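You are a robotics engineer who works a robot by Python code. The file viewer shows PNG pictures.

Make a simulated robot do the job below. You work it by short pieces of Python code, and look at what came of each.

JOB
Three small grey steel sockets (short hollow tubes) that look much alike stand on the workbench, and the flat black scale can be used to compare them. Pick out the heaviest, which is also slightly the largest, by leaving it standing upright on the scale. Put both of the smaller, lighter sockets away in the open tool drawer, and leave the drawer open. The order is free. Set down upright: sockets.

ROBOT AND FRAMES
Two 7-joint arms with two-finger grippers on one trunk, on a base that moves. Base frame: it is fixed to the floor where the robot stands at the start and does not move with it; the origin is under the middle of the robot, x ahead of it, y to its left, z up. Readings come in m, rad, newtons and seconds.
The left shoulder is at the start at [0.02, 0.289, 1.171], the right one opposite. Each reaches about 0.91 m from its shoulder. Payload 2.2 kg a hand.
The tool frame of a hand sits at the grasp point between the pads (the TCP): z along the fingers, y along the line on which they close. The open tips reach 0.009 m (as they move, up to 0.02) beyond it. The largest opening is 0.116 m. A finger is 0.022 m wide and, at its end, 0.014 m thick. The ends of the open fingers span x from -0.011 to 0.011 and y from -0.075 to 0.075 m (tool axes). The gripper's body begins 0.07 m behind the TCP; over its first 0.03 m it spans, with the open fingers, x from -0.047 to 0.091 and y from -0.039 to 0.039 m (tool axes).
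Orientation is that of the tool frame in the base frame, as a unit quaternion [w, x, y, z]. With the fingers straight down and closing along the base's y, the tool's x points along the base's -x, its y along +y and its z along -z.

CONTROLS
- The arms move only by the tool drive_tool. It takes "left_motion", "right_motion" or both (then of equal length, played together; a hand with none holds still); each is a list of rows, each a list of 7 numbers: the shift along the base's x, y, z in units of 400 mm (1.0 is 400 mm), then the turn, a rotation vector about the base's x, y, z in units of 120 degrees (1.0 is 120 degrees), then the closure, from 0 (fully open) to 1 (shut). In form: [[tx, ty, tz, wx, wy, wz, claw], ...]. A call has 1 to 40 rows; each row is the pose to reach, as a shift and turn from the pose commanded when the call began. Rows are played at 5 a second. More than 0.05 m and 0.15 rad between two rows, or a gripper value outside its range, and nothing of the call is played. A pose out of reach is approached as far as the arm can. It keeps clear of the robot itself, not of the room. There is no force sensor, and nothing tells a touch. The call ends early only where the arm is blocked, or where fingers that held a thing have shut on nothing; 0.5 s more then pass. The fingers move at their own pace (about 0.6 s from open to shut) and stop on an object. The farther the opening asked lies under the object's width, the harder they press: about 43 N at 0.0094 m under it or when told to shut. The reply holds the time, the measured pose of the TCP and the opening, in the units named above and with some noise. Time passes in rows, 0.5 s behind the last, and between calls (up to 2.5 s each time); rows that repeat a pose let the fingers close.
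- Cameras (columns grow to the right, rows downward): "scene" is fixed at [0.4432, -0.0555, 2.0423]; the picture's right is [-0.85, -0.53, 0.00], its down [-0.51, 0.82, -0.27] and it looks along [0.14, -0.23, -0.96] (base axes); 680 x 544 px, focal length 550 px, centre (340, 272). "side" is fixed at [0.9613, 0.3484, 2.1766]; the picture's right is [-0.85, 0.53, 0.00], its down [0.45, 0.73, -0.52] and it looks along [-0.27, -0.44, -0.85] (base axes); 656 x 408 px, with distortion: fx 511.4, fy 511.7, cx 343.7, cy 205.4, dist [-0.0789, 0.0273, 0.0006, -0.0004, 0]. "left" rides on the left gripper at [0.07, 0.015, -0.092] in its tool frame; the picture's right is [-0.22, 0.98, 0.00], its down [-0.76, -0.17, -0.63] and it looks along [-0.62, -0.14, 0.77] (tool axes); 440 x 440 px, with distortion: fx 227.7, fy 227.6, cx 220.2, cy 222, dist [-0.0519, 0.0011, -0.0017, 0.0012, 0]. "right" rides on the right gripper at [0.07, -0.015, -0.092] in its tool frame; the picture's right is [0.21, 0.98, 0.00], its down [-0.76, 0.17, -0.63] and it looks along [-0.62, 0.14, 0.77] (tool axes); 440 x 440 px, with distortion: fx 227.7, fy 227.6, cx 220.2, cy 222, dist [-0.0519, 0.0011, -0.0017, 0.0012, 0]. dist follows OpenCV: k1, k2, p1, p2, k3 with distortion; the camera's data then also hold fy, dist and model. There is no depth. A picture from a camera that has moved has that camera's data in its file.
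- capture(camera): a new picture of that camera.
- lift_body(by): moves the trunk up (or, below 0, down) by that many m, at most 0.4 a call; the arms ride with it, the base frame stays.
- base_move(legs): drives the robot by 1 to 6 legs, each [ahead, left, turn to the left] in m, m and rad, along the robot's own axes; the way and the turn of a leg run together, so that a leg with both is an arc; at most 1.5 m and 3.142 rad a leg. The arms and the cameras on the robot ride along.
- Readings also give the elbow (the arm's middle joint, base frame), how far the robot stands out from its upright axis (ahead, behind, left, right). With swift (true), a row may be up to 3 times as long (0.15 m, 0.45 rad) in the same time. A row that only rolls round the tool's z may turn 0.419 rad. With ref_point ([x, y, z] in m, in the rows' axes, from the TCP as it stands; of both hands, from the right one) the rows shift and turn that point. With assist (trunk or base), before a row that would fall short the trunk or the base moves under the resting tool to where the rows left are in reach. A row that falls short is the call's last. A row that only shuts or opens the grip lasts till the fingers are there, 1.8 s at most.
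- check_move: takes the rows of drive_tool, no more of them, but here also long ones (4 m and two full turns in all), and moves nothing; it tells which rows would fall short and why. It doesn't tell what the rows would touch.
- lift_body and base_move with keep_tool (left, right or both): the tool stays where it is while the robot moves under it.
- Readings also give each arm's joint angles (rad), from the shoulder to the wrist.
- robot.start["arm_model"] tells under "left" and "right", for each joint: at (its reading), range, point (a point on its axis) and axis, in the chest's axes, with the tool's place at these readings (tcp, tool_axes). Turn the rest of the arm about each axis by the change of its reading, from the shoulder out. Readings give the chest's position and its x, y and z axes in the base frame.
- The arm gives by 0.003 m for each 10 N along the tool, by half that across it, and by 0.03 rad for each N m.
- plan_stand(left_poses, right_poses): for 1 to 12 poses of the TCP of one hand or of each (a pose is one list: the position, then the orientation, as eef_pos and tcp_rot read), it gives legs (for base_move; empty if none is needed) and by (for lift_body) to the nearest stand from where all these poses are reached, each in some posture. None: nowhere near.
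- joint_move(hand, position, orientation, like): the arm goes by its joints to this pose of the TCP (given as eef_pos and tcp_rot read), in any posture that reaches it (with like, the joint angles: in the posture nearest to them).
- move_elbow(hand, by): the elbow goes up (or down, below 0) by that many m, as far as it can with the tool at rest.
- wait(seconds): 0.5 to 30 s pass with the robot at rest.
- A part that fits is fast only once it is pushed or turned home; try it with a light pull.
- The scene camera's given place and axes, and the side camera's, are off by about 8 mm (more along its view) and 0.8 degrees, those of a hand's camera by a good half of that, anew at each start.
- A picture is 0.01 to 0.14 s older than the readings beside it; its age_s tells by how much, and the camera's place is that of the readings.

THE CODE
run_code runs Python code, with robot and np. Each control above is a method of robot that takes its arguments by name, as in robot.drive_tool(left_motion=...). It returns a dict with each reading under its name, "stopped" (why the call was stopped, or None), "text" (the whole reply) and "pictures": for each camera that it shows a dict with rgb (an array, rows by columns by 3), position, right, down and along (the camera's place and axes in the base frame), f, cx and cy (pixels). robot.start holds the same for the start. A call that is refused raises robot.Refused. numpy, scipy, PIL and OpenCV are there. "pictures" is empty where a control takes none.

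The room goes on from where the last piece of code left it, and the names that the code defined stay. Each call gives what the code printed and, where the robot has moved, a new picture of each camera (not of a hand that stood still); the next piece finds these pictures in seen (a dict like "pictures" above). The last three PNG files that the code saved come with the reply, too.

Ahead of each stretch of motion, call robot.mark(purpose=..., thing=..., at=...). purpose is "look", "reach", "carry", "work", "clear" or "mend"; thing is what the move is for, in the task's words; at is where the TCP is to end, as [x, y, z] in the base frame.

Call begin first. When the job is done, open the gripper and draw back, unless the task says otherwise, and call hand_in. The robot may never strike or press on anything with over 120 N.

Request:
begin()

```text
The code runs in /workdir/runs/start0.
time: 0.0
left_eef_pos: [0.472, -0.0447, 1.0991]
left_tcp_rot: [-0.001, -0.001, 1.0, 0.001]
left_grip_width: 0.1144
left_joint angles: [2.416, -0.157, 0.827, 1.41, -0.468, -1.143, 0.953]
left_elbow: [0.2765, 0.2086, 1.4244]
right_eef_pos: [0.3461, -0.501, 1.147]
right_tcp_rot: [-0.001, 0.0, 1.0, 0.001]
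right_grip_width: 0.1144
right_joint angles: [2.969, 0.042, -0.613, 2.012, 0.08, -0.963, -0.654]
right_elbow: [0.106, -0.3259, 1.5224]
trunk travel left (down, up): [-0.314, 0.176]
robot x, y, heading: [0.0004, -0.0038, -0.003]
stands out: [0.526, 0.274, 0.351, 0.577]
chest position: [0.0041, -0.0043, 1.1708]
chest axes: [[1.0, 0.0, -0.0033], [0.0, 1.0, 0.0025], [0.0033, -0.0025, 1.0]]
at 0 s; pictures: scene, right, left, side
```

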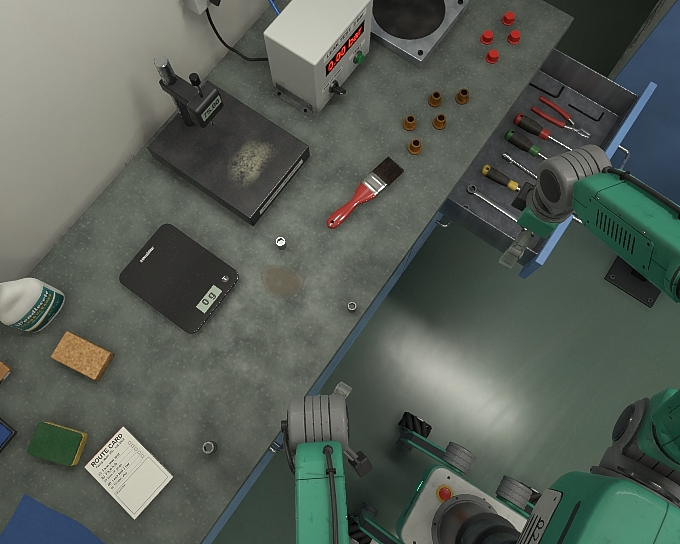

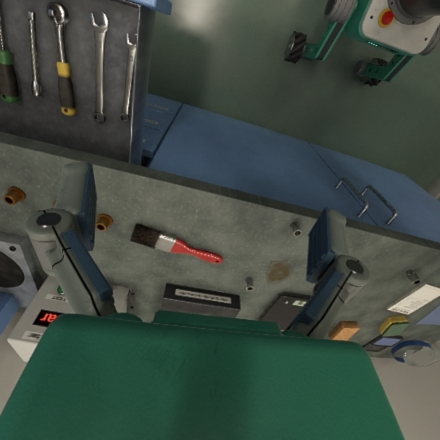

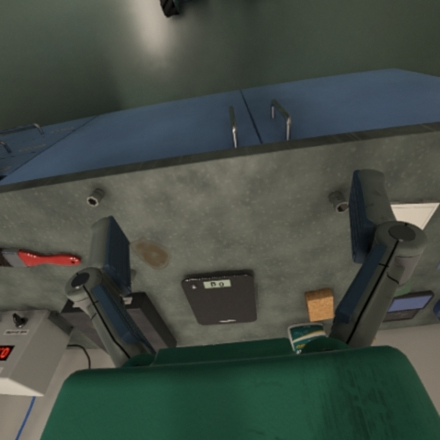

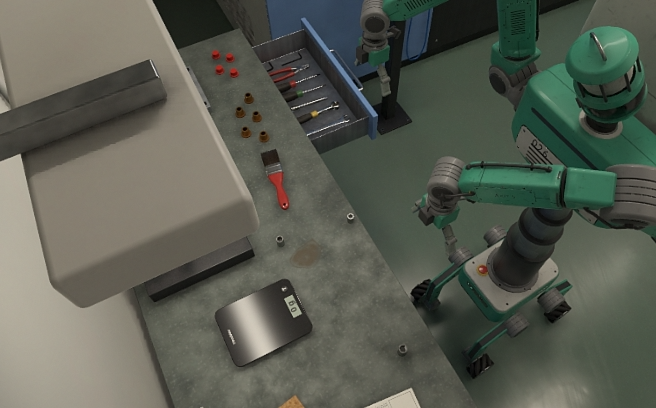

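```python
import cv2, json
from PIL import Image
S=robot.start
print(S.keys())
for k,p in S['pictures'].items():
    print(k,{a:(b if a!='rgb' else b.shape) for a,b in p.items()})
print(S['arm_model'])
def crop(p,x0,y0,x1,y1,s,name):
    im=p['rgb'] if isinstance(p,dict) else p
    Image.fromarray(cv2.resize(np.ascontiguousarray(im[y0:y1,x0:x1]),None,fx=s,fy=s,interpolation=cv2.INTER_CUBIC)).save(name)
crop(S['pictures']['scene'],100,200,400,500,4,'a.png')
crop(S['pictures']['side'],200,180,440,400,5,'b.png')
crop(S['pictures']['scene'],410,20,680,300,4,'c.png')
```

```text
dict_keys(['stopped', 'text', 'time', 'left_eef_pos', 'left_tcp_rot', 'left_grip_width', 'left_joint angles', 'left_elbow', 'right_eef_pos', 'right_tcp_rot', 'right_grip_width', 'right_joint angles', 'right_elbow', 'trunk travel left (down, up)', 'robot x, y, heading', 'stands out', 'chest position', 'chest axes', 'pictures', 'arm_model'])
scene {'position': array([ 0.4432, -0.0555,  2.0423]), 'right': array([-0.8483, -0.5296,  0.    ]), 'down': array([-0.5097,  0.8165, -0.2711]), 'along': array([ 0.1436, -0.23  , -0.9625]), 'f': 549.5, 'cx': 340.0, 'cy': 272.0, 'age_s': 0.035, 'rgb': (544, 680, 3)}
right {'position': array([ 0.2776, -0.5173,  1.2392]), 'right': array([-0.2153,  0.9765,  0.0011]), 'down': array([0.7559, 0.1659, 0.6332]), 'along': array([ 0.6183,  0.1372, -0.7739]), 'f': 227.7, 'cx': 220.2, 'cy': 222.0, 'fy': 227.6, 'dist': array([-0.0519,  0.0011, -0.0017,  0.0012,  0.    ]), 'model': 'radial', 'age_s': 0.049, 'rgb': (440, 440, 3)}
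left {'position': array([ 0.4013, -0.0304,  1.1914]), 'right': array([ 2.132e-01,  9.770e-01, -6.000e-04]), 'down': array([ 0.7577, -0.165 ,  0.6314]), 'along': array([ 0.6167, -0.1351, -0.7755]), 'f': 227.7, 'cx': 220.2, 'cy': 222.0, 'fy': 227.6, 'dist': array([-0.0519,  0.0011, -0.0017,  0.0012,  0.    ]), 'model': 'radial', 'age_s': 0.047, 'rgb': (440, 440, 3)}
side {'position': array([0.9613, 0.3484, 2.1766]), 'right': array([-0.85  ,  0.5268,  0.    ]), 'down': array([ 0.4497,  0.7255, -0.521 ]), 'along': array([-0.2745, -0.4428, -0.8536]), 'f': 511.4, 'cx': 343.7, 'cy': 205.4, 'fy': 511.7, 'dist': array([-0.0789,  0.0273,  0.0006, -0.0004,  0.    ]), 'model': 'radial', 'age_s': 0.041, 'rgb': (408, 656, 3)}
{'left': {'at': [2.41571, -0.15778, 0.82711, 1.41005, -0.46688, -1.14406, 0.95365], 'range': [[-1.15192, 2.96706], [-0.40143, 2.56563], [-2.56563, 2.56563], [0.03491, 2.51327], [-2.86234, 2.86234], [-2.00713, 2.00713], [-3.00197, 3.00197]], 'point': [[0.0161, 0.2185, 0.0006], [0.0161, 0.2915, 0.0004], [0.0874, 0.2745, 0.0813], [0.2673, 0.2122, 0.2535], [0.3423, 0.1311, 0.2353], [0.4635, -0.0388, 0.1422], [0.4639, -0.0391, 0.0872]], 'axis': [[0.0, -1.0, 0.0025], [-0.7501, 0.0016, 0.6613], [-0.6531, 0.1553, -0.7412], [0.6224, 0.6676, -0.4086], [-0.5303, 0.7436, 0.4072], [-0.8149, -0.5796, -0.0028], [-0.0066, 0.0044, 1.0]], 'slides': [False, False, False, False, False, False, False], 'tcp': [0.4649, -0.0397, -0.0654], 'tool_axes': [[-1.0, -0.0011, -0.0066], [-0.0011, 1.0, -0.0044], [0.0066, -0.0044, -1.0]]}, 'right': {'at': [2.96933, 0.04119, -0.61174, 2.01219, 0.07959, -0.96325, -0.65502], 'range': [[-1.15192, 2.96706], [-0.40143, 2.56563], [-2.56563, 2.56563], [0.03491, 2.51327], [-2.86234, 2.86234], [-2.00713, 2.00713], [-3.00197, 3.00197]], 'point': [[0.0161, -0.2127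, 0.0016], [0.0161, -0.2857, 0.0018], [0.0344, -0.2899, 0.1094], [0.1024, -0.3177, 0.3554], [0.1882, -0.3806, 0.3203], [0.3377, -0.4954, 0.1912], [0.338, -0.4956, 0.1362]], 'axis': [[0.0, -1.0, 0.0025], [0.9858, -0.0004, -0.1682], [0.168, -0.0388, 0.985], [0.5718, 0.8178, -0.0654], [0.6542, -0.5027, -0.5651], [-0.6094, -0.7929, -0.0002], [0.0057, -0.0041, -1.0]], 'slides': [False, False, False, False, False, False, False], 'tcp': [0.3388, -0.4963, -0.0164], 'tool_axes': [[-1.0, 0.0002, -0.0057], [0.0002, 1.0, -0.0041], [0.0057, -0.0041, -1.0]]}}
at 0 s; pictures: a.png, b.png, c.png
```

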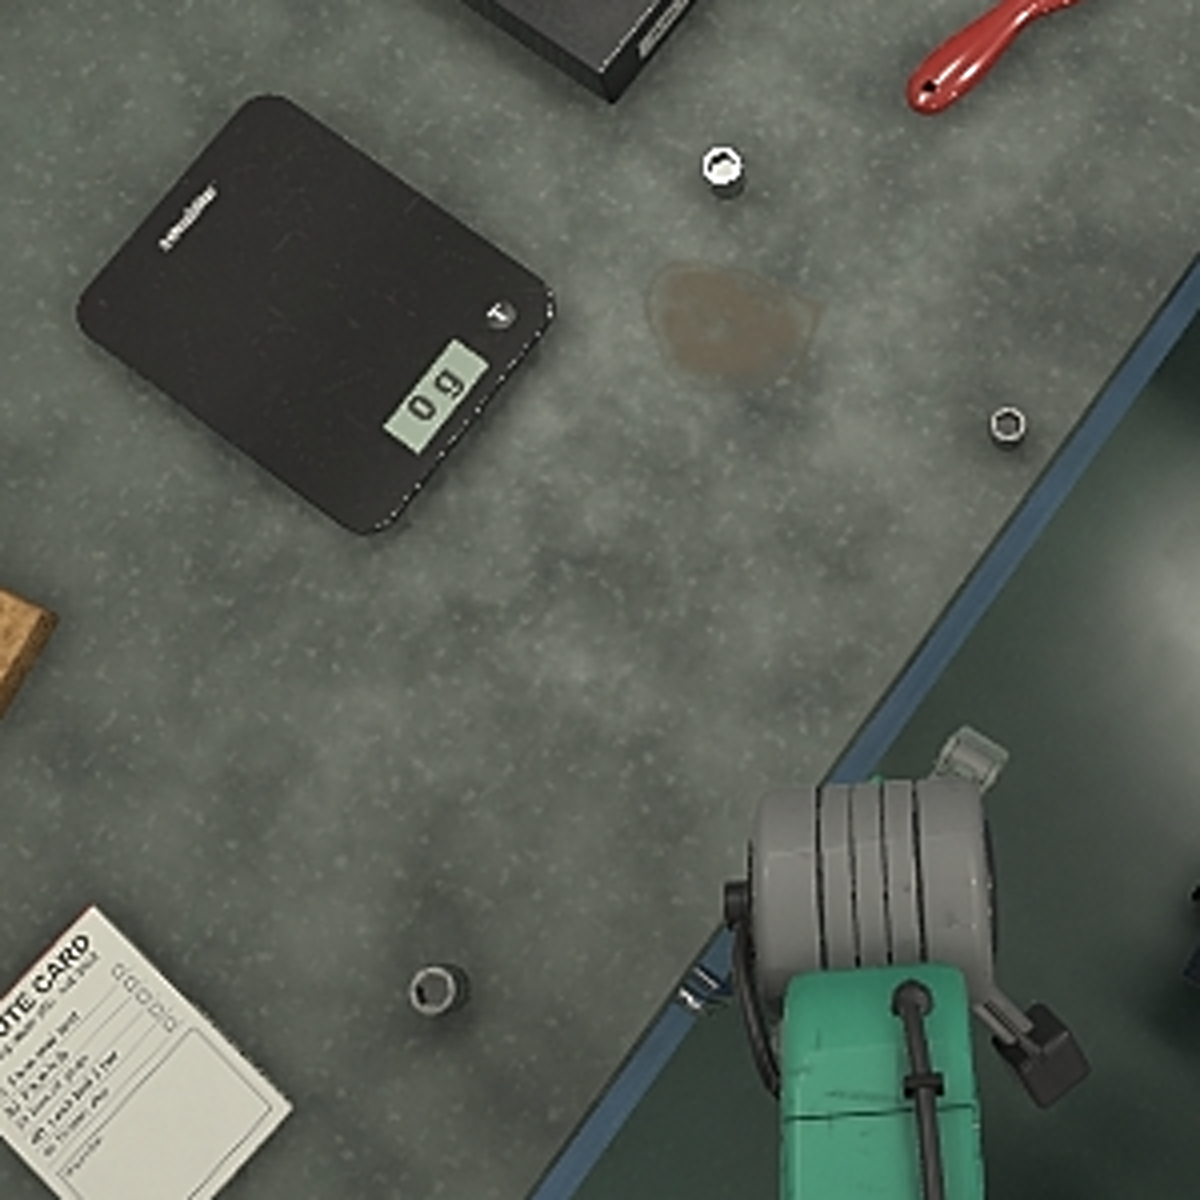

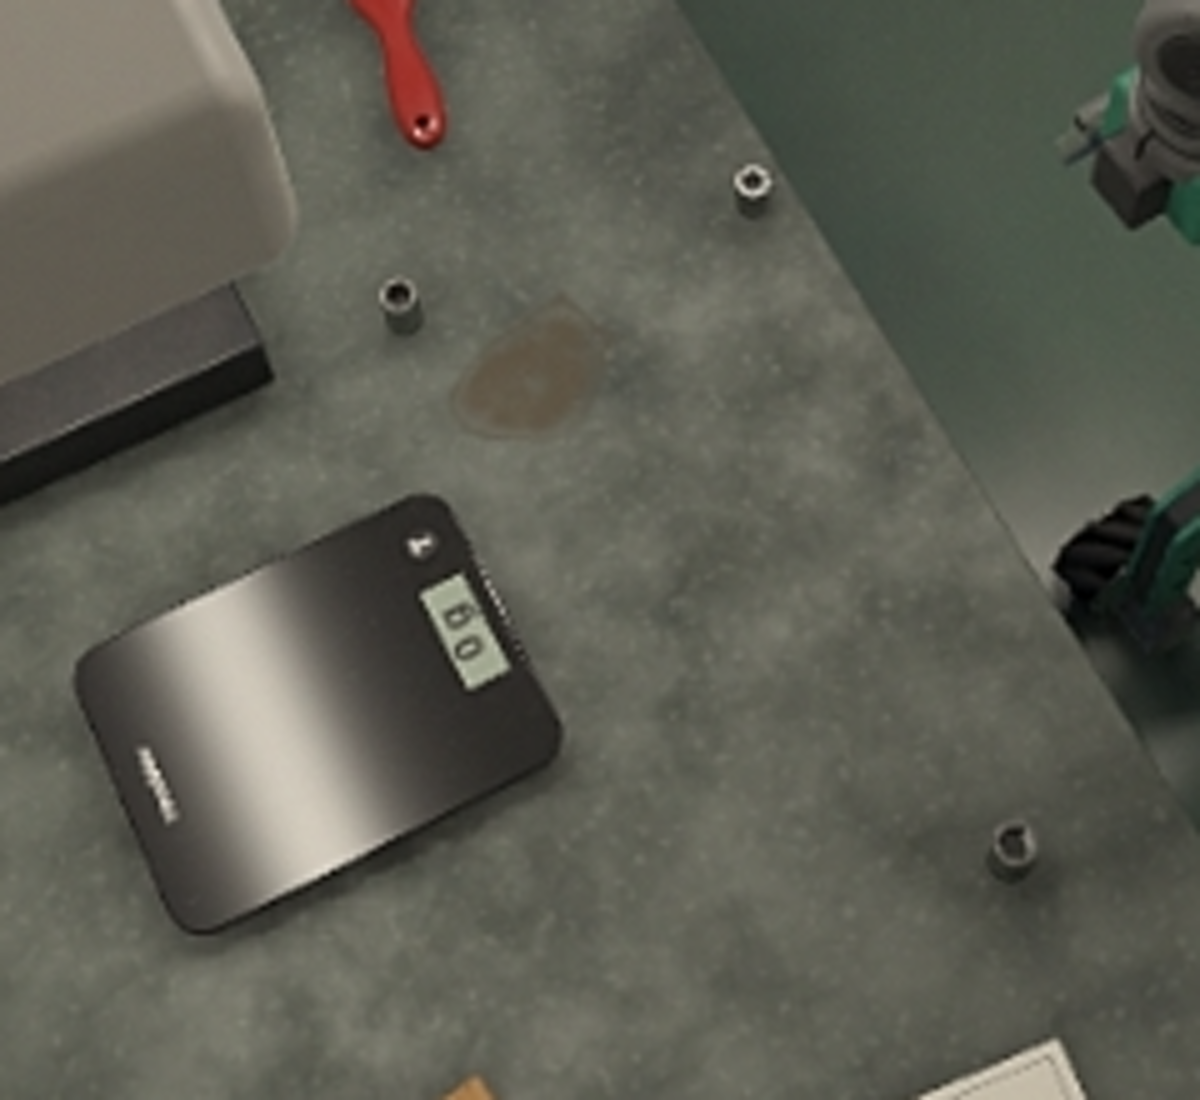

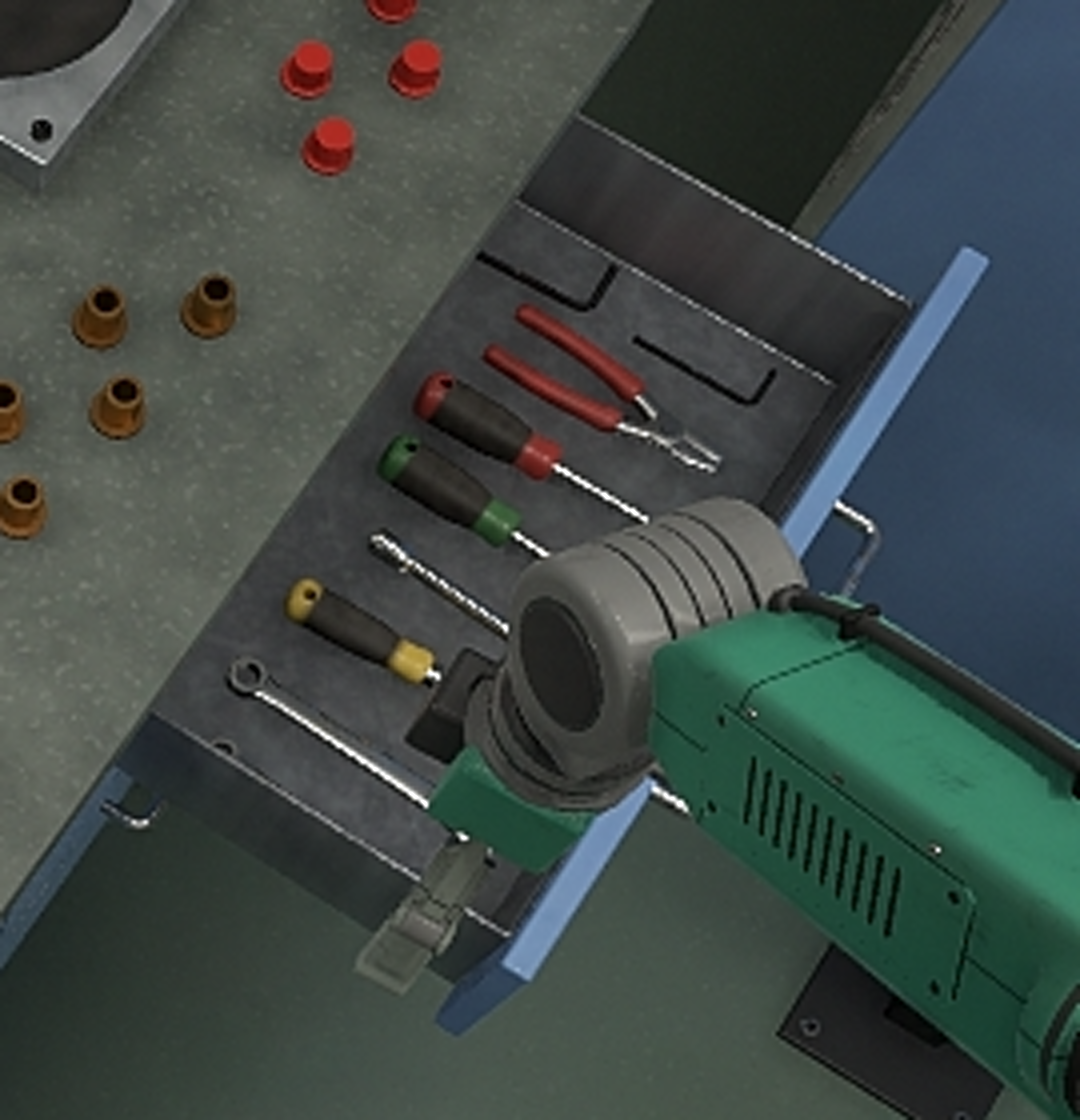

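```python
P=S['pictures']
crop(P['left'],0,130,440,360,3,'a.png')
crop(P['right'],0,0,440,360,3,'b.png')
crop(P['side'],190,0,410,220,5,'c.png')
```

```text
at 0 s; pictures: a.png, b.png, c.png
```

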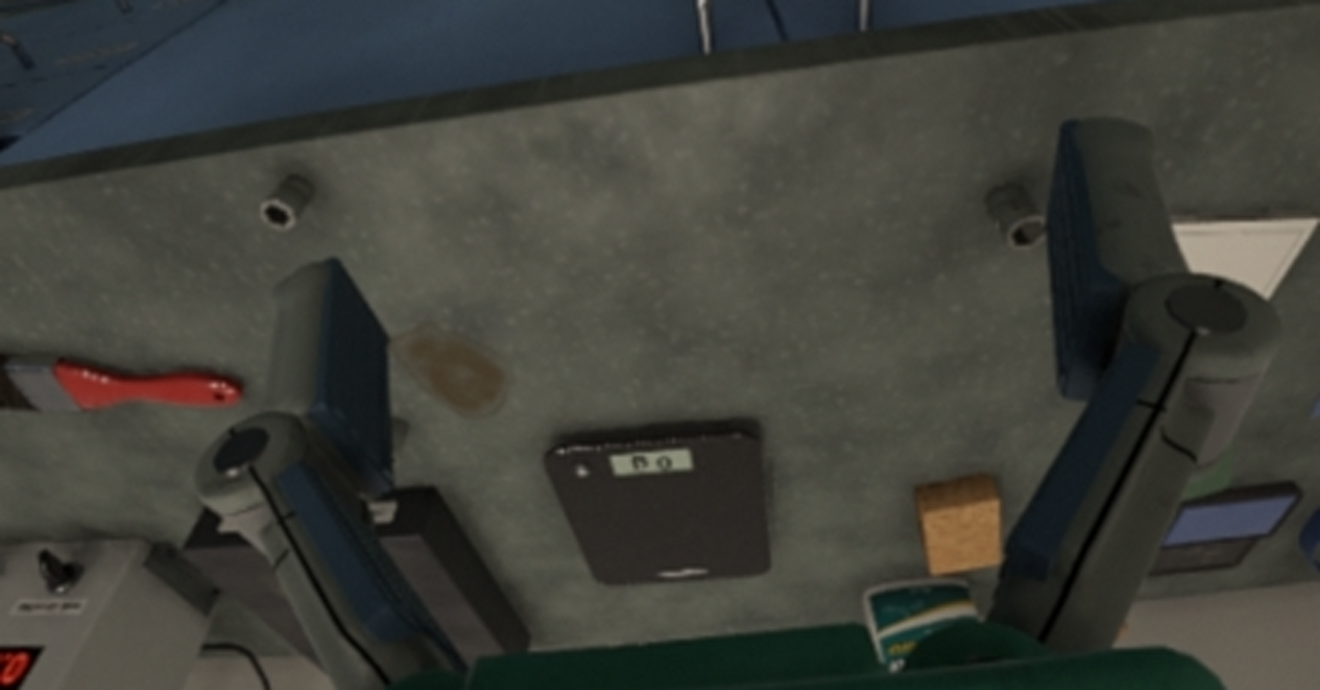

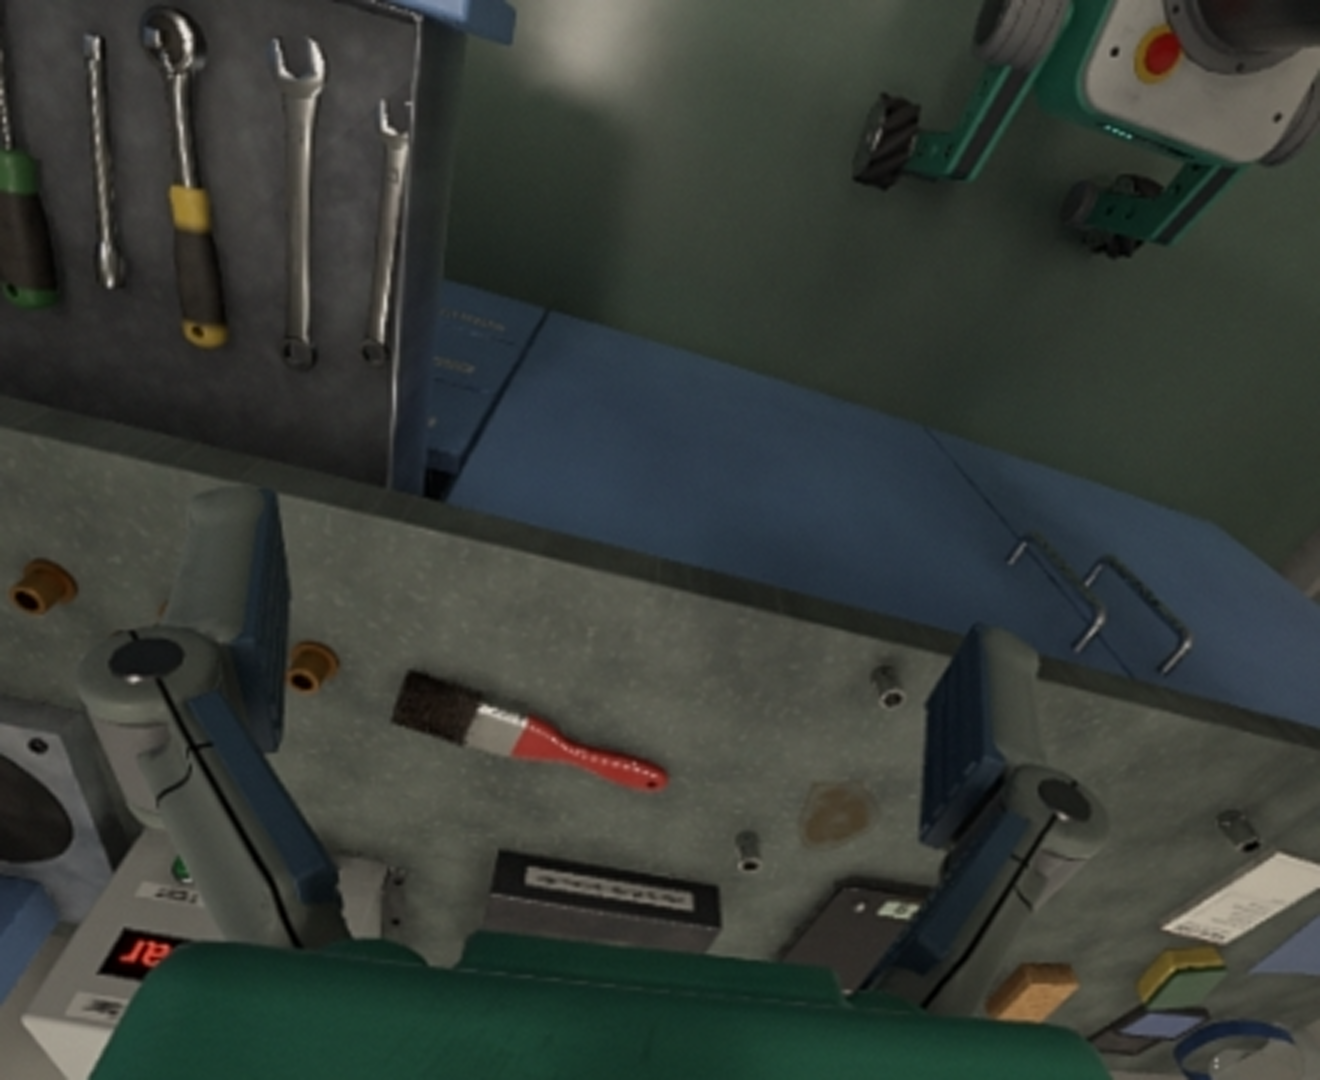

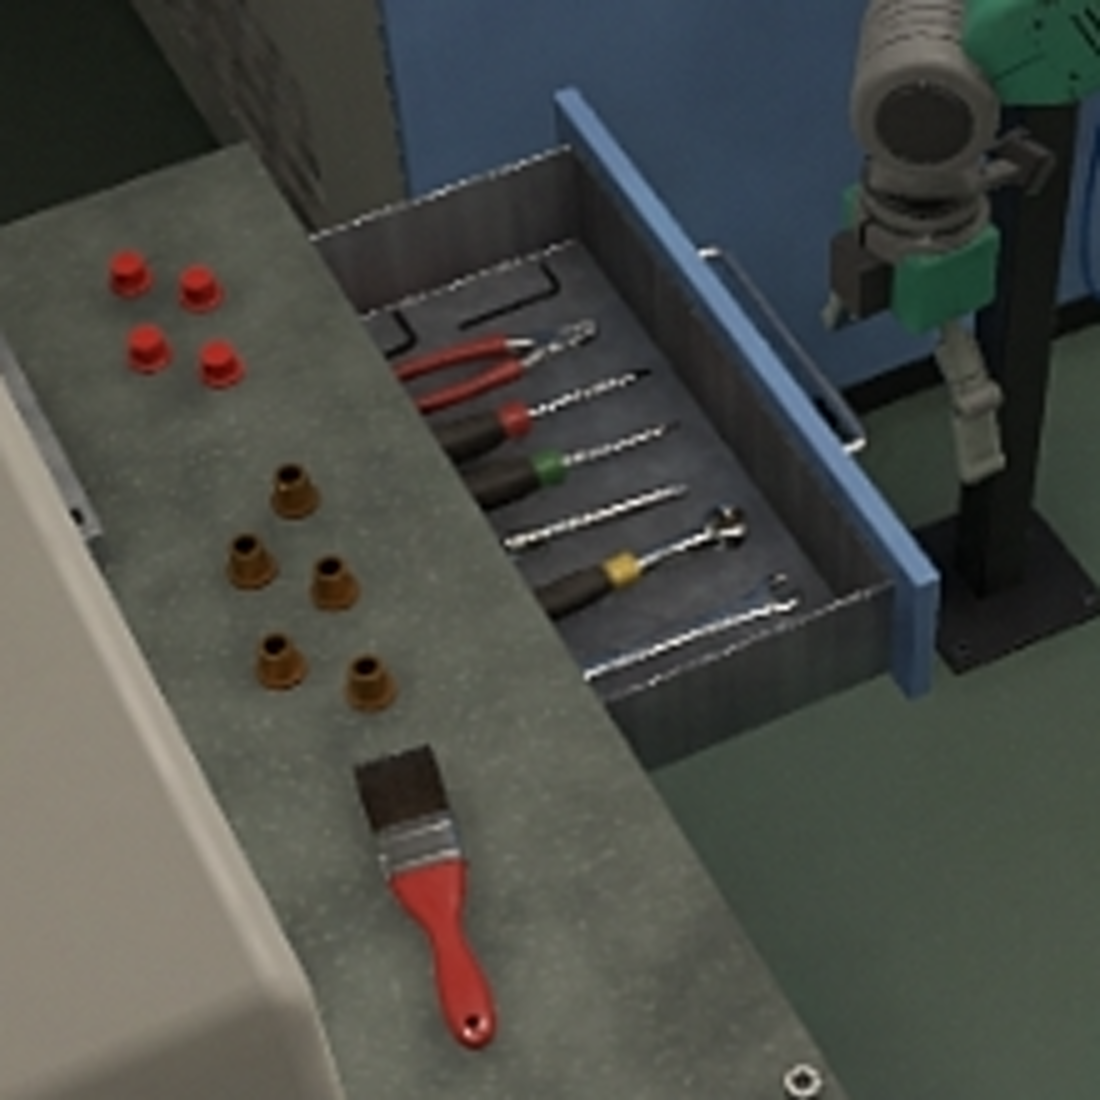

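```python
from scipy.spatial.transform import Rotation as Rot
from scipy.optimize import least_squares
def camR(p):
    M=np.array([p['right'],p['down'],p['along']]).T
    u,_,v=np.linalg.svd(M); return u@v
def K(p): return np.array([[p['f'],0,p['cx']],[0,p.get('fy',p['f']),p['cy']],[0,0,1.]])
def D(p): return np.array(p.get('dist',np.zeros(5)),float)
corr={k:np.zeros(6) for k in ['scene','side','left','right']}
def pose(p,c):
    R=camR(p); return np.array(p['position'])+R@c[:3], R@Rot.from_rotvec(c[3:]).as_matrix()
def proj(p,X,c=np.zeros(6)):
    t,R=pose(p,c); Y=(np.atleast_2d(X)-t)@R
    x=Y[:,0]/Y[:,2]; y=Y[:,1]/Y[:,2]; k1,k2,p1,p2,k3=D(p); r2=x*x+y*y
    s=1+k1*r2+k2*r2**2+k3*r2**3
    xd=x*s+2*p1*x*y+p2*(r2+2*x*x); yd=y*s+p1*(r2+2*y*y)+2*p2*x*y
    k=K(p); return np.c_[k[0,0]*xd+k[0,2],k[1,1]*yd+k[1,2]]
def ray(p,uv,c=np.zeros(6)):
    t,R=pose(p,c)
    n=cv2.undistortPoints(np.array([[uv]],float),K(p),D(p))[0,0]
    d=R@np.array([n[0],n[1],1]); return t,d/np.linalg.norm(d)
def onz(p,uv,z,c=np.zeros(6)):
    t,d=ray(p,uv,c); return t+d*(z-t[2])/d[2]
def tri(rs):
    A=sum(np.eye(3)-np.outer(d,d) for t,d in rs); b=sum((np.eye(3)-np.outer(d,d))@t for t,d in rs)
    return np.linalg.solve(A,b)
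sa=lambda u,v:('scene',P['scene'],(100+u/4,200+v/4))
sc=lambda u,v:('scene',P['scene'],(410+u/4,20+v/4))
db=lambda u,v:('side',P['side'],(200+u/5,180+v/5))
dc=lambda u,v:('side',P['side'],(190+u/5,v/5))
la=lambda u,v:('left',P['left'],(u/3,130+v/3))
rb=lambda u,v:('right',P['right'],(u/3,v/3))
obs={
'A':[sa(434,990),db(1015,842),la(1026,232),rb(1247,844)],
'B':[sa(1008,424),db(752,182),la(278,213),rb(892,696)],
'C':[sa(722,165),db(398,295),rb(750,863)],
'T':[sa(501,315),db(421,545),la(582,470),rb(860,907)],
'brush':[sa(930,87),db(422,123),la(219,393),rb(651,783)],
'd1':[sa(456,339),db(420,590),la(613,476)],
'd2':[sa(490,364),db(462,572),la(610,455)],
'd3':[sa(417,454),db(510,673),la(692,449)],
'd4':[sa(384,428),db(469,690),la(694,470)],
'logo':[sa(188,218),db(157,785),la(682,573)],
'yhole':[sc(311,601),rb(198,331)],
'ycol':[sc(412,662),dc(622,570),rb(190,207)],
'gcol':[sc(497,520),dc(548,467),rb(15,172)],
'ring':[sc(246,676),rb(298,352)],
'ratchet':[dc(728,525),rb(172,40)],
'br1':[sc(25,491),dc(368,667),rb(303,679)],
'br2':[sc(217,289),dc(290,475),rb(27,598)],
'fr1':[sc(528,980),dc(940,577)],
'fr2':[sc(988,260),dc(574,87)],
'fl_far':[sc(835,384),dc(578,240)],
'top_far':[sc(913,304),dc(570,147)],
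'top_near':[sc(508,936),dc(890,586),rb(418,16)],
'red':[sc(335,133),dc(218,353)],
'rcol':[sc(540,457),dc(514,417)],
}
def BA(obs,verbose=True):
    names=list(obs); cams=list(corr)
    X0=np.array([tri([ray(p,uv,corr[k]) for k,p,uv in obs[n]]) for n in names])
    sig={'scene':np.r_[.005,.005,.01,[.008]*3],'side':np.r_[.005,.005,.01,[.008]*3],'left':np.r_[.003,.003,.005,[.005]*3],'right':np.r_[.003,.003,.005,[.005]*3]}
    def f(x):
        c={k:x[6*i:6*i+6] for i,k in enumerate(cams)}; X=x[24:].reshape(-1,3)
        r=[c[k]/sig[k] for k in cams]
        for n,Xi in zip(names,X):
            for k,p,uv in obs[n]: r.append((proj(p,Xi,c[k])[0]-uv)/0.5)
        return np.concatenate(r)
    s=least_squares(f,np.r_[np.concatenate([corr[k] for k in cams]),X0.ravel()],loss='soft_l1',f_scale=2,x_scale=0.01)
    for i,k in enumerate(cams): corr[k]=s.x[6*i:6*i+6]
    X=s.x[24:].reshape(-1,3)
    sd=np.sqrt(np.diag(np.linalg.inv(s.jac.T@s.jac)))[24:].reshape(-1,3)
    if verbose:
        for k in cams: print(k,corr[k].round(4))
        for n,Xi,e in zip(names,X,sd): print(n,Xi.round(4),e.round(4),[round(float(np.linalg.norm(proj(p,Xi,corr[k])[0]-uv)),1) for k,p,uv in obs[n]])
    return dict(zip(names,X))
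np.set_printoptions(suppress=True,linewidth=160)
pts=BA(obs)
```

```text
scene [-0.0029 -0.0006 -0.0017  0.0014 -0.0012  0.0062]
side [-0.0006 -0.0013  0.0013 -0.0047 -0.0068  0.0012]
left [-0.0005 -0.0019  0.0033 -0.0004 -0.0004 -0.0025]
right [ 0.0005  0.0011 -0.0038  0.0009  0.0032  0.0019]
A [0.6537 0.1186 0.8855] [0.0036 0.0033 0.0042] [0.3, 0.2, 0.2, 0.2]
B [ 0.5593 -0.2823  0.8786] [0.0032 0.0026 0.0039] [0.2, 0.2, 0.3, 0.4]
C [ 0.7716 -0.3238  0.8816] [0.0038 0.0029 0.0043] [0.2, 0.3, 0.3]
T [ 0.8312 -0.1881  0.8726] [0.0041 0.0029 0.0042] [0.4, 0.3, 0.2, 0.5]
brush [ 0.7014 -0.4296  0.8638] [0.0036 0.003  0.0042] [0.1, 0.2, 0.4, 0.4]
d1 [ 0.844  -0.1652  0.8722] [0.0041 0.003  0.0044] [0.3, 0.1, 0.4]
d2 [ 0.8201 -0.1627  0.87  ] [0.0041 0.0029 0.0044] [0.1, 0.2, 0.2]
d3 [ 0.8255 -0.1     0.8698] [0.0041 0.003  0.0044] [0.3, 0.0, 0.3]
d4 [ 0.8486 -0.1025  0.8724] [0.0042 0.003  0.0044] [0.3, 0.1, 0.2]
logo [ 1.0127 -0.1432  0.8705] [0.0049 0.0032 0.0047] [0.1, 0.1, 0.1]
yhole [ 0.4603 -0.8199  0.7134] [0.0041 0.0058 0.0081] [0.9, 0.7]
ycol [ 0.3822 -0.8225  0.6976] [0.0038 0.0054 0.0075] [0.2, 0.0, 0.1]
gcol [ 0.3802 -0.9429  0.6998] [0.004  0.0066 0.0078] [0.6, 0.3, 0.4]
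ring [ 0.4718 -0.7609  0.6859] [0.004  0.005  0.0078] [0.1, 0.1]
ratchet [ 0.2892 -0.822   0.6949] [0.0039 0.0061 0.0088] [0.2, 0.1]
br1 [ 0.6346 -0.6982  0.8761] [0.0037 0.0039 0.0046] [0.4, 0.2, 0.2]
br2 [ 0.603  -0.8801  0.8748] [0.0039 0.0049 0.0049] [0.1, 0.1, 0.0]
fr1 [ 0.2374 -0.6145  0.8043] [0.004  0.005  0.0086] [0.0, 0.1]
fr2 [ 0.1981 -1.2091  0.8056] [0.0054 0.0117 0.0114] [0.1, 0.2]
fl_far [ 0.2258 -1.172   0.6855] [0.0053 0.0113 0.0123] [0.1, 0.1]
top_far [ 0.2209 -1.1804  0.7751] [0.0052 0.0112 0.0114] [0.0, 0.0]
top_near [ 0.2548 -0.6486  0.7713] [0.0036 0.004  0.007 ] [0.2, 0.2, 0.0]
red [ 0.5936 -1.0197  0.871 ] [0.0042 0.0077 0.0079] [0.1, 0.2]
rcol [ 0.3772 -1.0008  0.7035] [0.0043 0.0085 0.0103] [0.2, 0.2]
at 0 s; pictures: none, as the robot has not moved
```

```python
def avg(cam,n=8):
    ps=[robot.capture(camera=cam)['pictures'][cam] for _ in range(n)]
    p=dict(ps[-1]); p['rgb']=np.mean([q['rgb'].astype(float) for q in ps],0).round().astype(np.uint8)
    for a in ['position','right','down','along']: p[a]=np.mean([q[a] for q in ps],0)
    return p
Q={k:avg(k) for k in corr}
def ortho(p,c,ctr,half,n):
    g=np.linspace(half,-half,n); XX,YY=np.meshgrid(g,g,indexing='ij')
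    X=np.c_[ctr[0]+XX.ravel(),ctr[1]+YY.ravel(),np.full(n*n,ctr[2])]
    uv=(proj(p,X,c)-0.5).astype(np.float32)
    return cv2.remap(p['rgb'],uv[:,0].reshape(n,n),uv[:,1].reshape(n,n),cv2.INTER_CUBIC)
rows=[np.hstack([ortho(Q[k],corr[k],pts[n],0.04,320) for k in corr]) for n in 'ABC']
Image.fromarray(np.clip(np.vstack(rows)*1.4,0,255).astype(np.uint8)).save('a.png')
for uv in [(573,17),(440,207),(310,388),(202,541)]: print('edge',onz(P['scene'],uv,0.85,corr['scene']))
print('wheel',tri([ray(P['scene'],(415,425),corr['scene']),ray(P['right'],(296,47),corr['right']),ray(P['side'],(424,293),corr['side'])]))
for uv in [(183,103),(308,142),(405,174)]: print('cab foot',onz(P['right'],uv,0.0,corr['right']),onz(P['right'],uv,0.1,corr['right']))
print('handle',tri([ray(P['right'],(1100/3,618/3),corr['right']),ray(P['left'],(233.5,129),corr['left'])]),tri([ray(P['right'],(1030/3,540/3),corr['right']),ray(P['left'],(231,106),corr['left'])]))
for uv in [(262,80),(568,297),(372,548),(66,315)]: print('scale',onz(P['scene'],sa(*uv)[2],0.871,corr['scene']))
```

```text
edge [ 0.47184061 -1.24304487  0.85      ]
edge [ 0.5098947  -0.59690406  0.85      ]
edge [ 0.54564194 -0.08793676  0.85      ]
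edge [0.56812862 0.27572817 0.85      ]
wheel [ 0.22498268 -0.19150813  0.02637695]
cab foot [ 0.55746242 -0.63928727  0.        ] [ 0.53481267 -0.62946172  0.1       ]
cab foot [0.60451014 0.05927391 0.        ] [0.57807484 0.01289192 0.1       ]
cab foot [0.64664376 0.74944806 0.        ] [0.61681831 0.64753336 0.1       ]
handle [ 0.5405835  -0.03585971  0.7321406 ] [ 0.53737135 -0.03508889  0.57854574]
scale [ 1.02673182 -0.23147135  0.871     ]
scale [ 0.80520639 -0.21687568  0.871     ]
scale [ 0.81568204 -0.04609774  0.871     ]
scale [ 1.03609571 -0.06266334  0.871     ]
at 0 s; pictures: a.png
```

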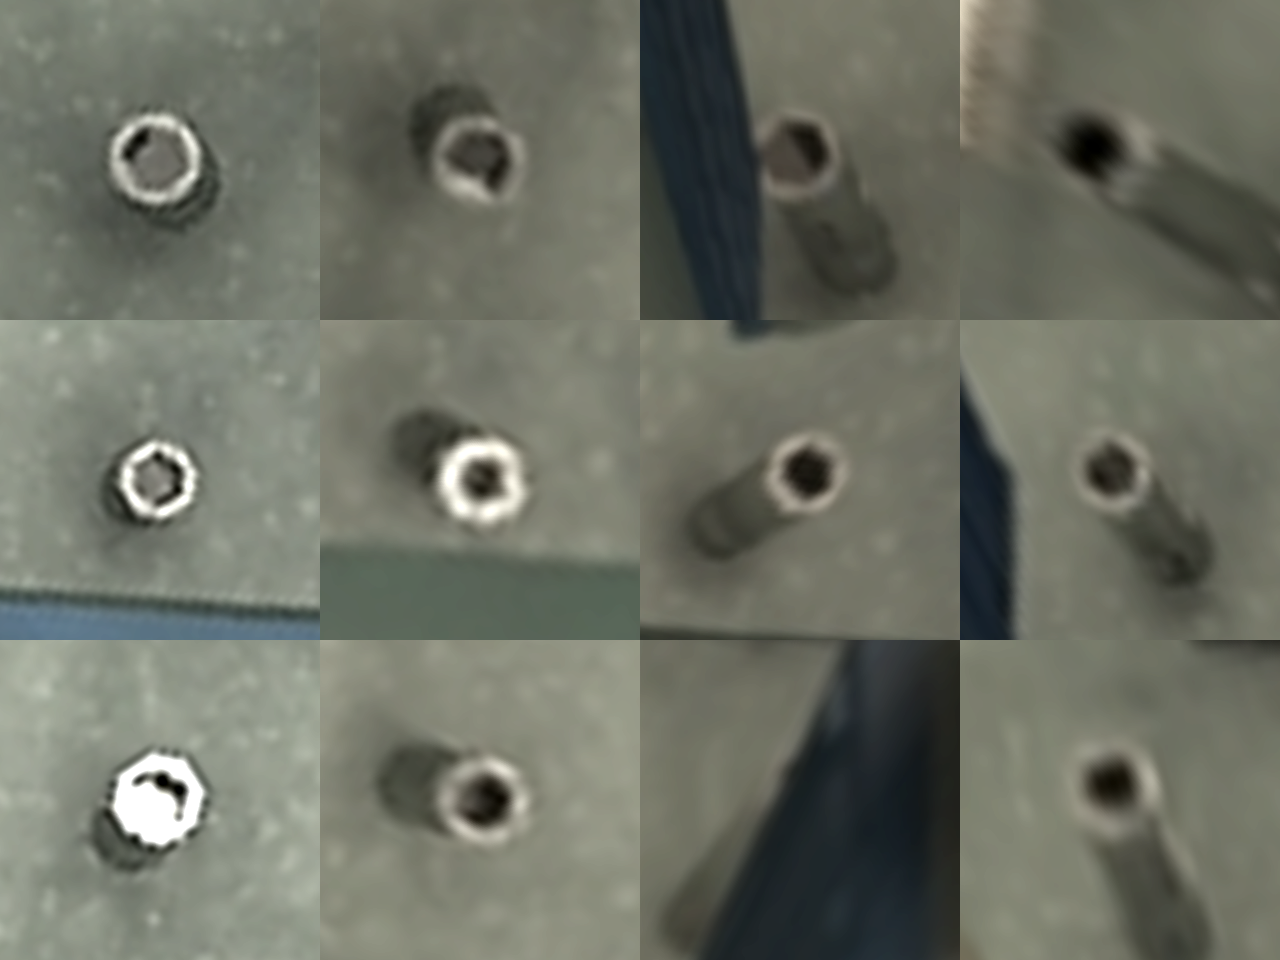

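```python
R0=Rot.from_matrix(np.diag([-1.,1,-1]))
def ori(yaw,tilt): return Rot.from_euler('z',yaw,degrees=True)*Rot.from_euler('y',-tilt,degrees=True)*R0
def q2R(q): return Rot.from_quat([q[1],q[2],q[3],q[0]])
def R2q(R): q=R.as_quat(); return [q[3],q[0],q[1],q[2]]
print(ori(0,20).as_matrix().round(3))
def state(n=3):
    rs=[robot.capture(camera='side') for _ in range(n)]
    return {h:(np.mean([r[h+'_eef_pos'] for r in rs],0),Rot.concatenate([q2R(r[h+'_tcp_rot']) for r in rs]).mean(),np.mean([r[h+'_grip_width'] for r in rs])) for h in ['left','right']}
st=state(); print(st)
def row(p0,Ra,p,R,c): return [*((np.array(p)-p0)/0.4),*((R*Ra.inv()).as_rotvec()/np.radians(120)),float(c)]
def chk(h,ws,off=np.zeros(3)):
    p0,Ra,_=st[h]
    r=robot.check_move(**{h+'_motion':[row(p0,Ra,np.array(p)-off,R,0.5) for p,R in ws]})
    print(h,r['text'] if isinstance(r,dict) else r)
for off in [np.array([0.2,-0.12,0]),np.array([0.17,-0.12,0])]:
    print(off)
    chk('left',[((0.654,0.119,0.95),ori(-10,20)),((0.654,0.119,0.883),ori(-10,20)),((0.905,-0.135,0.96),ori(-24,20)),((0.905,-0.135,0.90),ori(-24,20))],off)
    chk('right',[((0.772,-0.324,0.95),ori(8,20)),((0.772,-0.324,0.88),ori(8,20)),((0.905,-0.14,0.96),ori(22,20)),((0.905,-0.14,0.90),ori(22,20)),((0.65,-0.5,0.98),ori(-20,20)),((0.33,-0.91,0.9),ori(-93,20)),((0.33,-0.91,0.71),ori(-93,20)),((0.33,-0.88,0.95),ori(-93,10)),((0.559,-0.282,0.95),ori(0,0)),((0.559,-0.282,0.878),ori(0,0)),((0.34,-0.79,0.92),ori(-93,0)),((0.34,-0.79,0.71),ori(-93,0))],off)
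print(robot.plan_stand(left_poses=[[0.654,0.119,0.883,*R2q(ori(-10,20))],[0.905,-0.135,0.90,*R2q(ori(-24,20))]],right_poses=[[0.905,-0.14,0.9,*R2q(ori(22,20))],[0.33,-0.91,0.71,*R2q(ori(-93,20))],[0.559,-0.282,0.878,*R2q(ori(0,0))]]))
```

```text
[[-0.94   0.     0.342]
 [ 0.     1.     0.   ]
 [-0.342  0.    -0.94 ]]
Traceback (most recent call last):
  File "code5", line 10, in <module>
    st=state(); print(st)
  File "code5", line 9, in state
    return {h:(np.mean([r[h+'_eef_pos'] for r in rs],0),Rot.concatenate([q2R(r[h+'_tcp_rot']) for r in rs]).mean(),np.mean([r[h+'_grip_width'] for r in rs])) for h in ['left','right']}
                        ~^^^^^^^^^^^^^^
KeyError: 'left_eef_pos'
at 0 s; pictures: none, as the robot has not moved
```

```python
r=robot.capture(camera='left'); print(r.keys(), r['text'])
def state(r): return {h:(np.array(r[h+'_eef_pos']),q2R(r[h+'_tcp_rot']),r[h+'_grip_width']) for h in ['left','right']}
st=state(S)
def row(p0,Ra,p,R,c): return [float(v) for v in [*((np.array(p)-p0)/0.4),*((R*Ra.inv()).as_rotvec()/np.radians(120)),c]]
def chk(h,ws,off=np.zeros(3)):
    p0,Ra,_=st[h]
    r=robot.check_move(**{h+'_motion':[row(p0,Ra,np.array(p)-off,R,0.5) for p,R in ws]})
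    print(h,r['text'] if isinstance(r,dict) else r)
for off in [np.array([0.2,-0.12,0]),np.array([0.17,-0.12,0])]:
    print(off)
    chk('left',[((0.654,0.119,0.95),ori(-10,20)),((0.654,0.119,0.883),ori(-10,20)),((0.905,-0.135,0.96),ori(-24,20)),((0.905,-0.135,0.90),ori(-24,20))],off)
    chk('right',[((0.772,-0.324,0.95),ori(8,20)),((0.772,-0.324,0.88),ori(8,20)),((0.905,-0.14,0.96),ori(22,20)),((0.905,-0.14,0.90),ori(22,20)),((0.65,-0.5,0.98),ori(-20,20)),((0.33,-0.91,0.9),ori(-93,20)),((0.33,-0.91,0.71),ori(-93,20)),((0.33,-0.88,0.95),ori(-93,10)),((0.559,-0.282,0.95),ori(0,0)),((0.559,-0.282,0.878),ori(0,0)),((0.34,-0.79,0.92),ori(-93,0)),((0.34,-0.79,0.71),ori(-93,0))],off)
print(robot.plan_stand(left_poses=[[0.654,0.119,0.883,*R2q(ori(-10,20))],[0.905,-0.135,0.90,*R2q(ori(-24,20))]],right_poses=[[0.905,-0.14,0.9,*R2q(ori(22,20))],[0.33,-0.91,0.71,*R2q(ori(-93,20))],[0.559,-0.282,0.878,*R2q(ori(0,0))]]))
```

```text
dict_keys(['stopped', 'text', 'taken', 'pictures']) taken
[ 0.2  -0.12  0.  ]
left every row is in reach
right right hand would fall short: row 3, 9, 10, 11 (row 3: the arm would meet the robot's body; short by 0.083 m and 0.087 rad; another posture of the arm reaches the last pose; with assist the robot looks for a place from which the rows are in reach)
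[ 0.17 -0.12  0.  ]
left left hand would fall short: row 4 (row 4: the arm is stretched; short by 0.03 m and 0.0 rad; no clear posture reaches the last pose from here; it does with the base 0.1 m ahead and 0.0 to the left; it does with the tool turned by [-0.209, -0.471, 0.0] rad about the base axes; with assist the robot looks for a place from which the rows are in reach)
right right hand would fall short: row 3 (row 3: the arm would meet the other arm; short by 0.046 m and 0.052 rad; another posture of the arm reaches the last pose; with assist the robot looks for a place from which the rows are in reach)
{'stopped': None, 'text': 'legs: [[0.225, -0.15, 0.0]]\nby: 0.0', 'legs': [[0.225, -0.15, 0.0]], 'by': 0.0, 'pictures': {}}
at 0 s; pictures: scene, side
```

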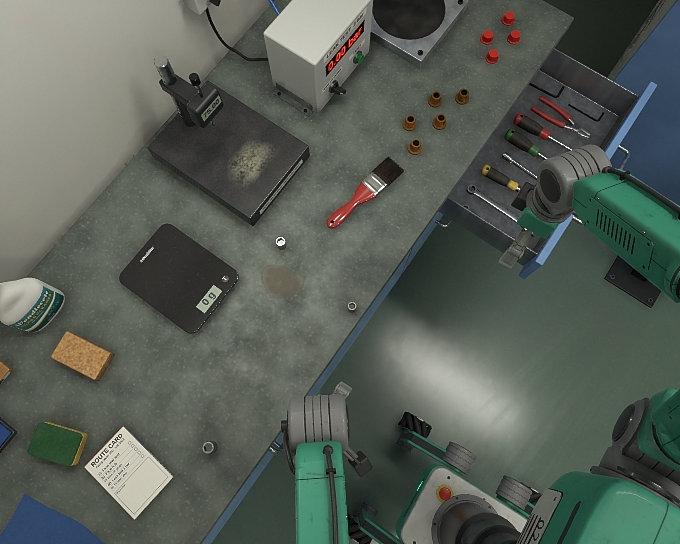

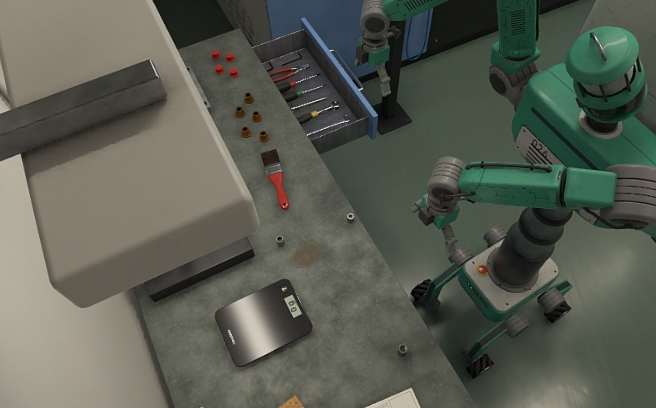

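```python
for off in [np.array([0.21,-0.13,0])]:
    chk('right',[((0.559,-0.282,0.95),ori(0,0)),((0.559,-0.282,0.878),ori(0,0)),((0.34,-0.79,0.92),ori(-93,0)),((0.34,-0.79,0.71),ori(-93,0))],off)
    chk('right',[((0.772,-0.324,0.95),ori(8,20)),((0.772,-0.324,0.88),ori(8,20)),((0.65,-0.5,0.98),ori(-20,20)),((0.33,-0.91,0.9),ori(-93,20)),((0.33,-0.91,0.71),ori(-93,20)),((0.33,-0.88,0.95),ori(-93,10)),((0.559,-0.282,0.95),ori(0,0)),((0.559,-0.282,0.878),ori(0,0)),((0.34,-0.79,0.92),ori(-93,0)),((0.34,-0.79,0.71),ori(-93,0))],off)
    chk('right',[((0.772,-0.324,0.95),ori(8,20)),((0.772,-0.324,0.88),ori(8,20)),((0.65,-0.5,0.98),ori(-20,20)),((0.33,-0.91,0.9),ori(-93,20)),((0.33,-0.91,0.71),ori(-93,20)),((0.33,-0.88,0.9),ori(-93,10)),((0.52,-0.62,0.95),ori(-50,0)),((0.559,-0.282,0.95),ori(0,0)),((0.559,-0.282,0.878),ori(0,0)),((0.52,-0.62,0.95),ori(-50,0)),((0.34,-0.79,0.9),ori(-93,0)),((0.34,-0.79,0.71),ori(-93,0))],off)
# top-down map of the drawer floor from the three cameras that see it
ims=[ortho(Q[k],corr[k],(0.38,-0.87,0.690),0.25,600) for k in ['scene','side','right']]
Image.fromarray(np.clip(np.hstack(ims)*1.4,0,255).astype(np.uint8)).save('a.png')
```

```text
right right hand would fall short: row 2, 3, 4 (row 2: the arm would meet the robot's body; short by 0.046 m and 0.0 rad; another posture of the arm reaches the last pose; with assist the robot looks for a place from which the rows are in reach)
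right right hand would fall short: row 7, 8, 9 (row 7: joint 4 at its end (1 is at the shoulder); short by 0.396 m and 0.995 rad; another posture of the arm reaches the last pose; with assist the robot looks for a place from which the rows are in reach)
right right hand would fall short: row 8 (row 8: the arm would meet the robot's body; short by 0.011 m and 0.035 rad; another posture of the arm reaches the last pose; with assist the robot looks for a place from which the rows are in reach)
at 0 s; pictures: scene, side, a.png
```

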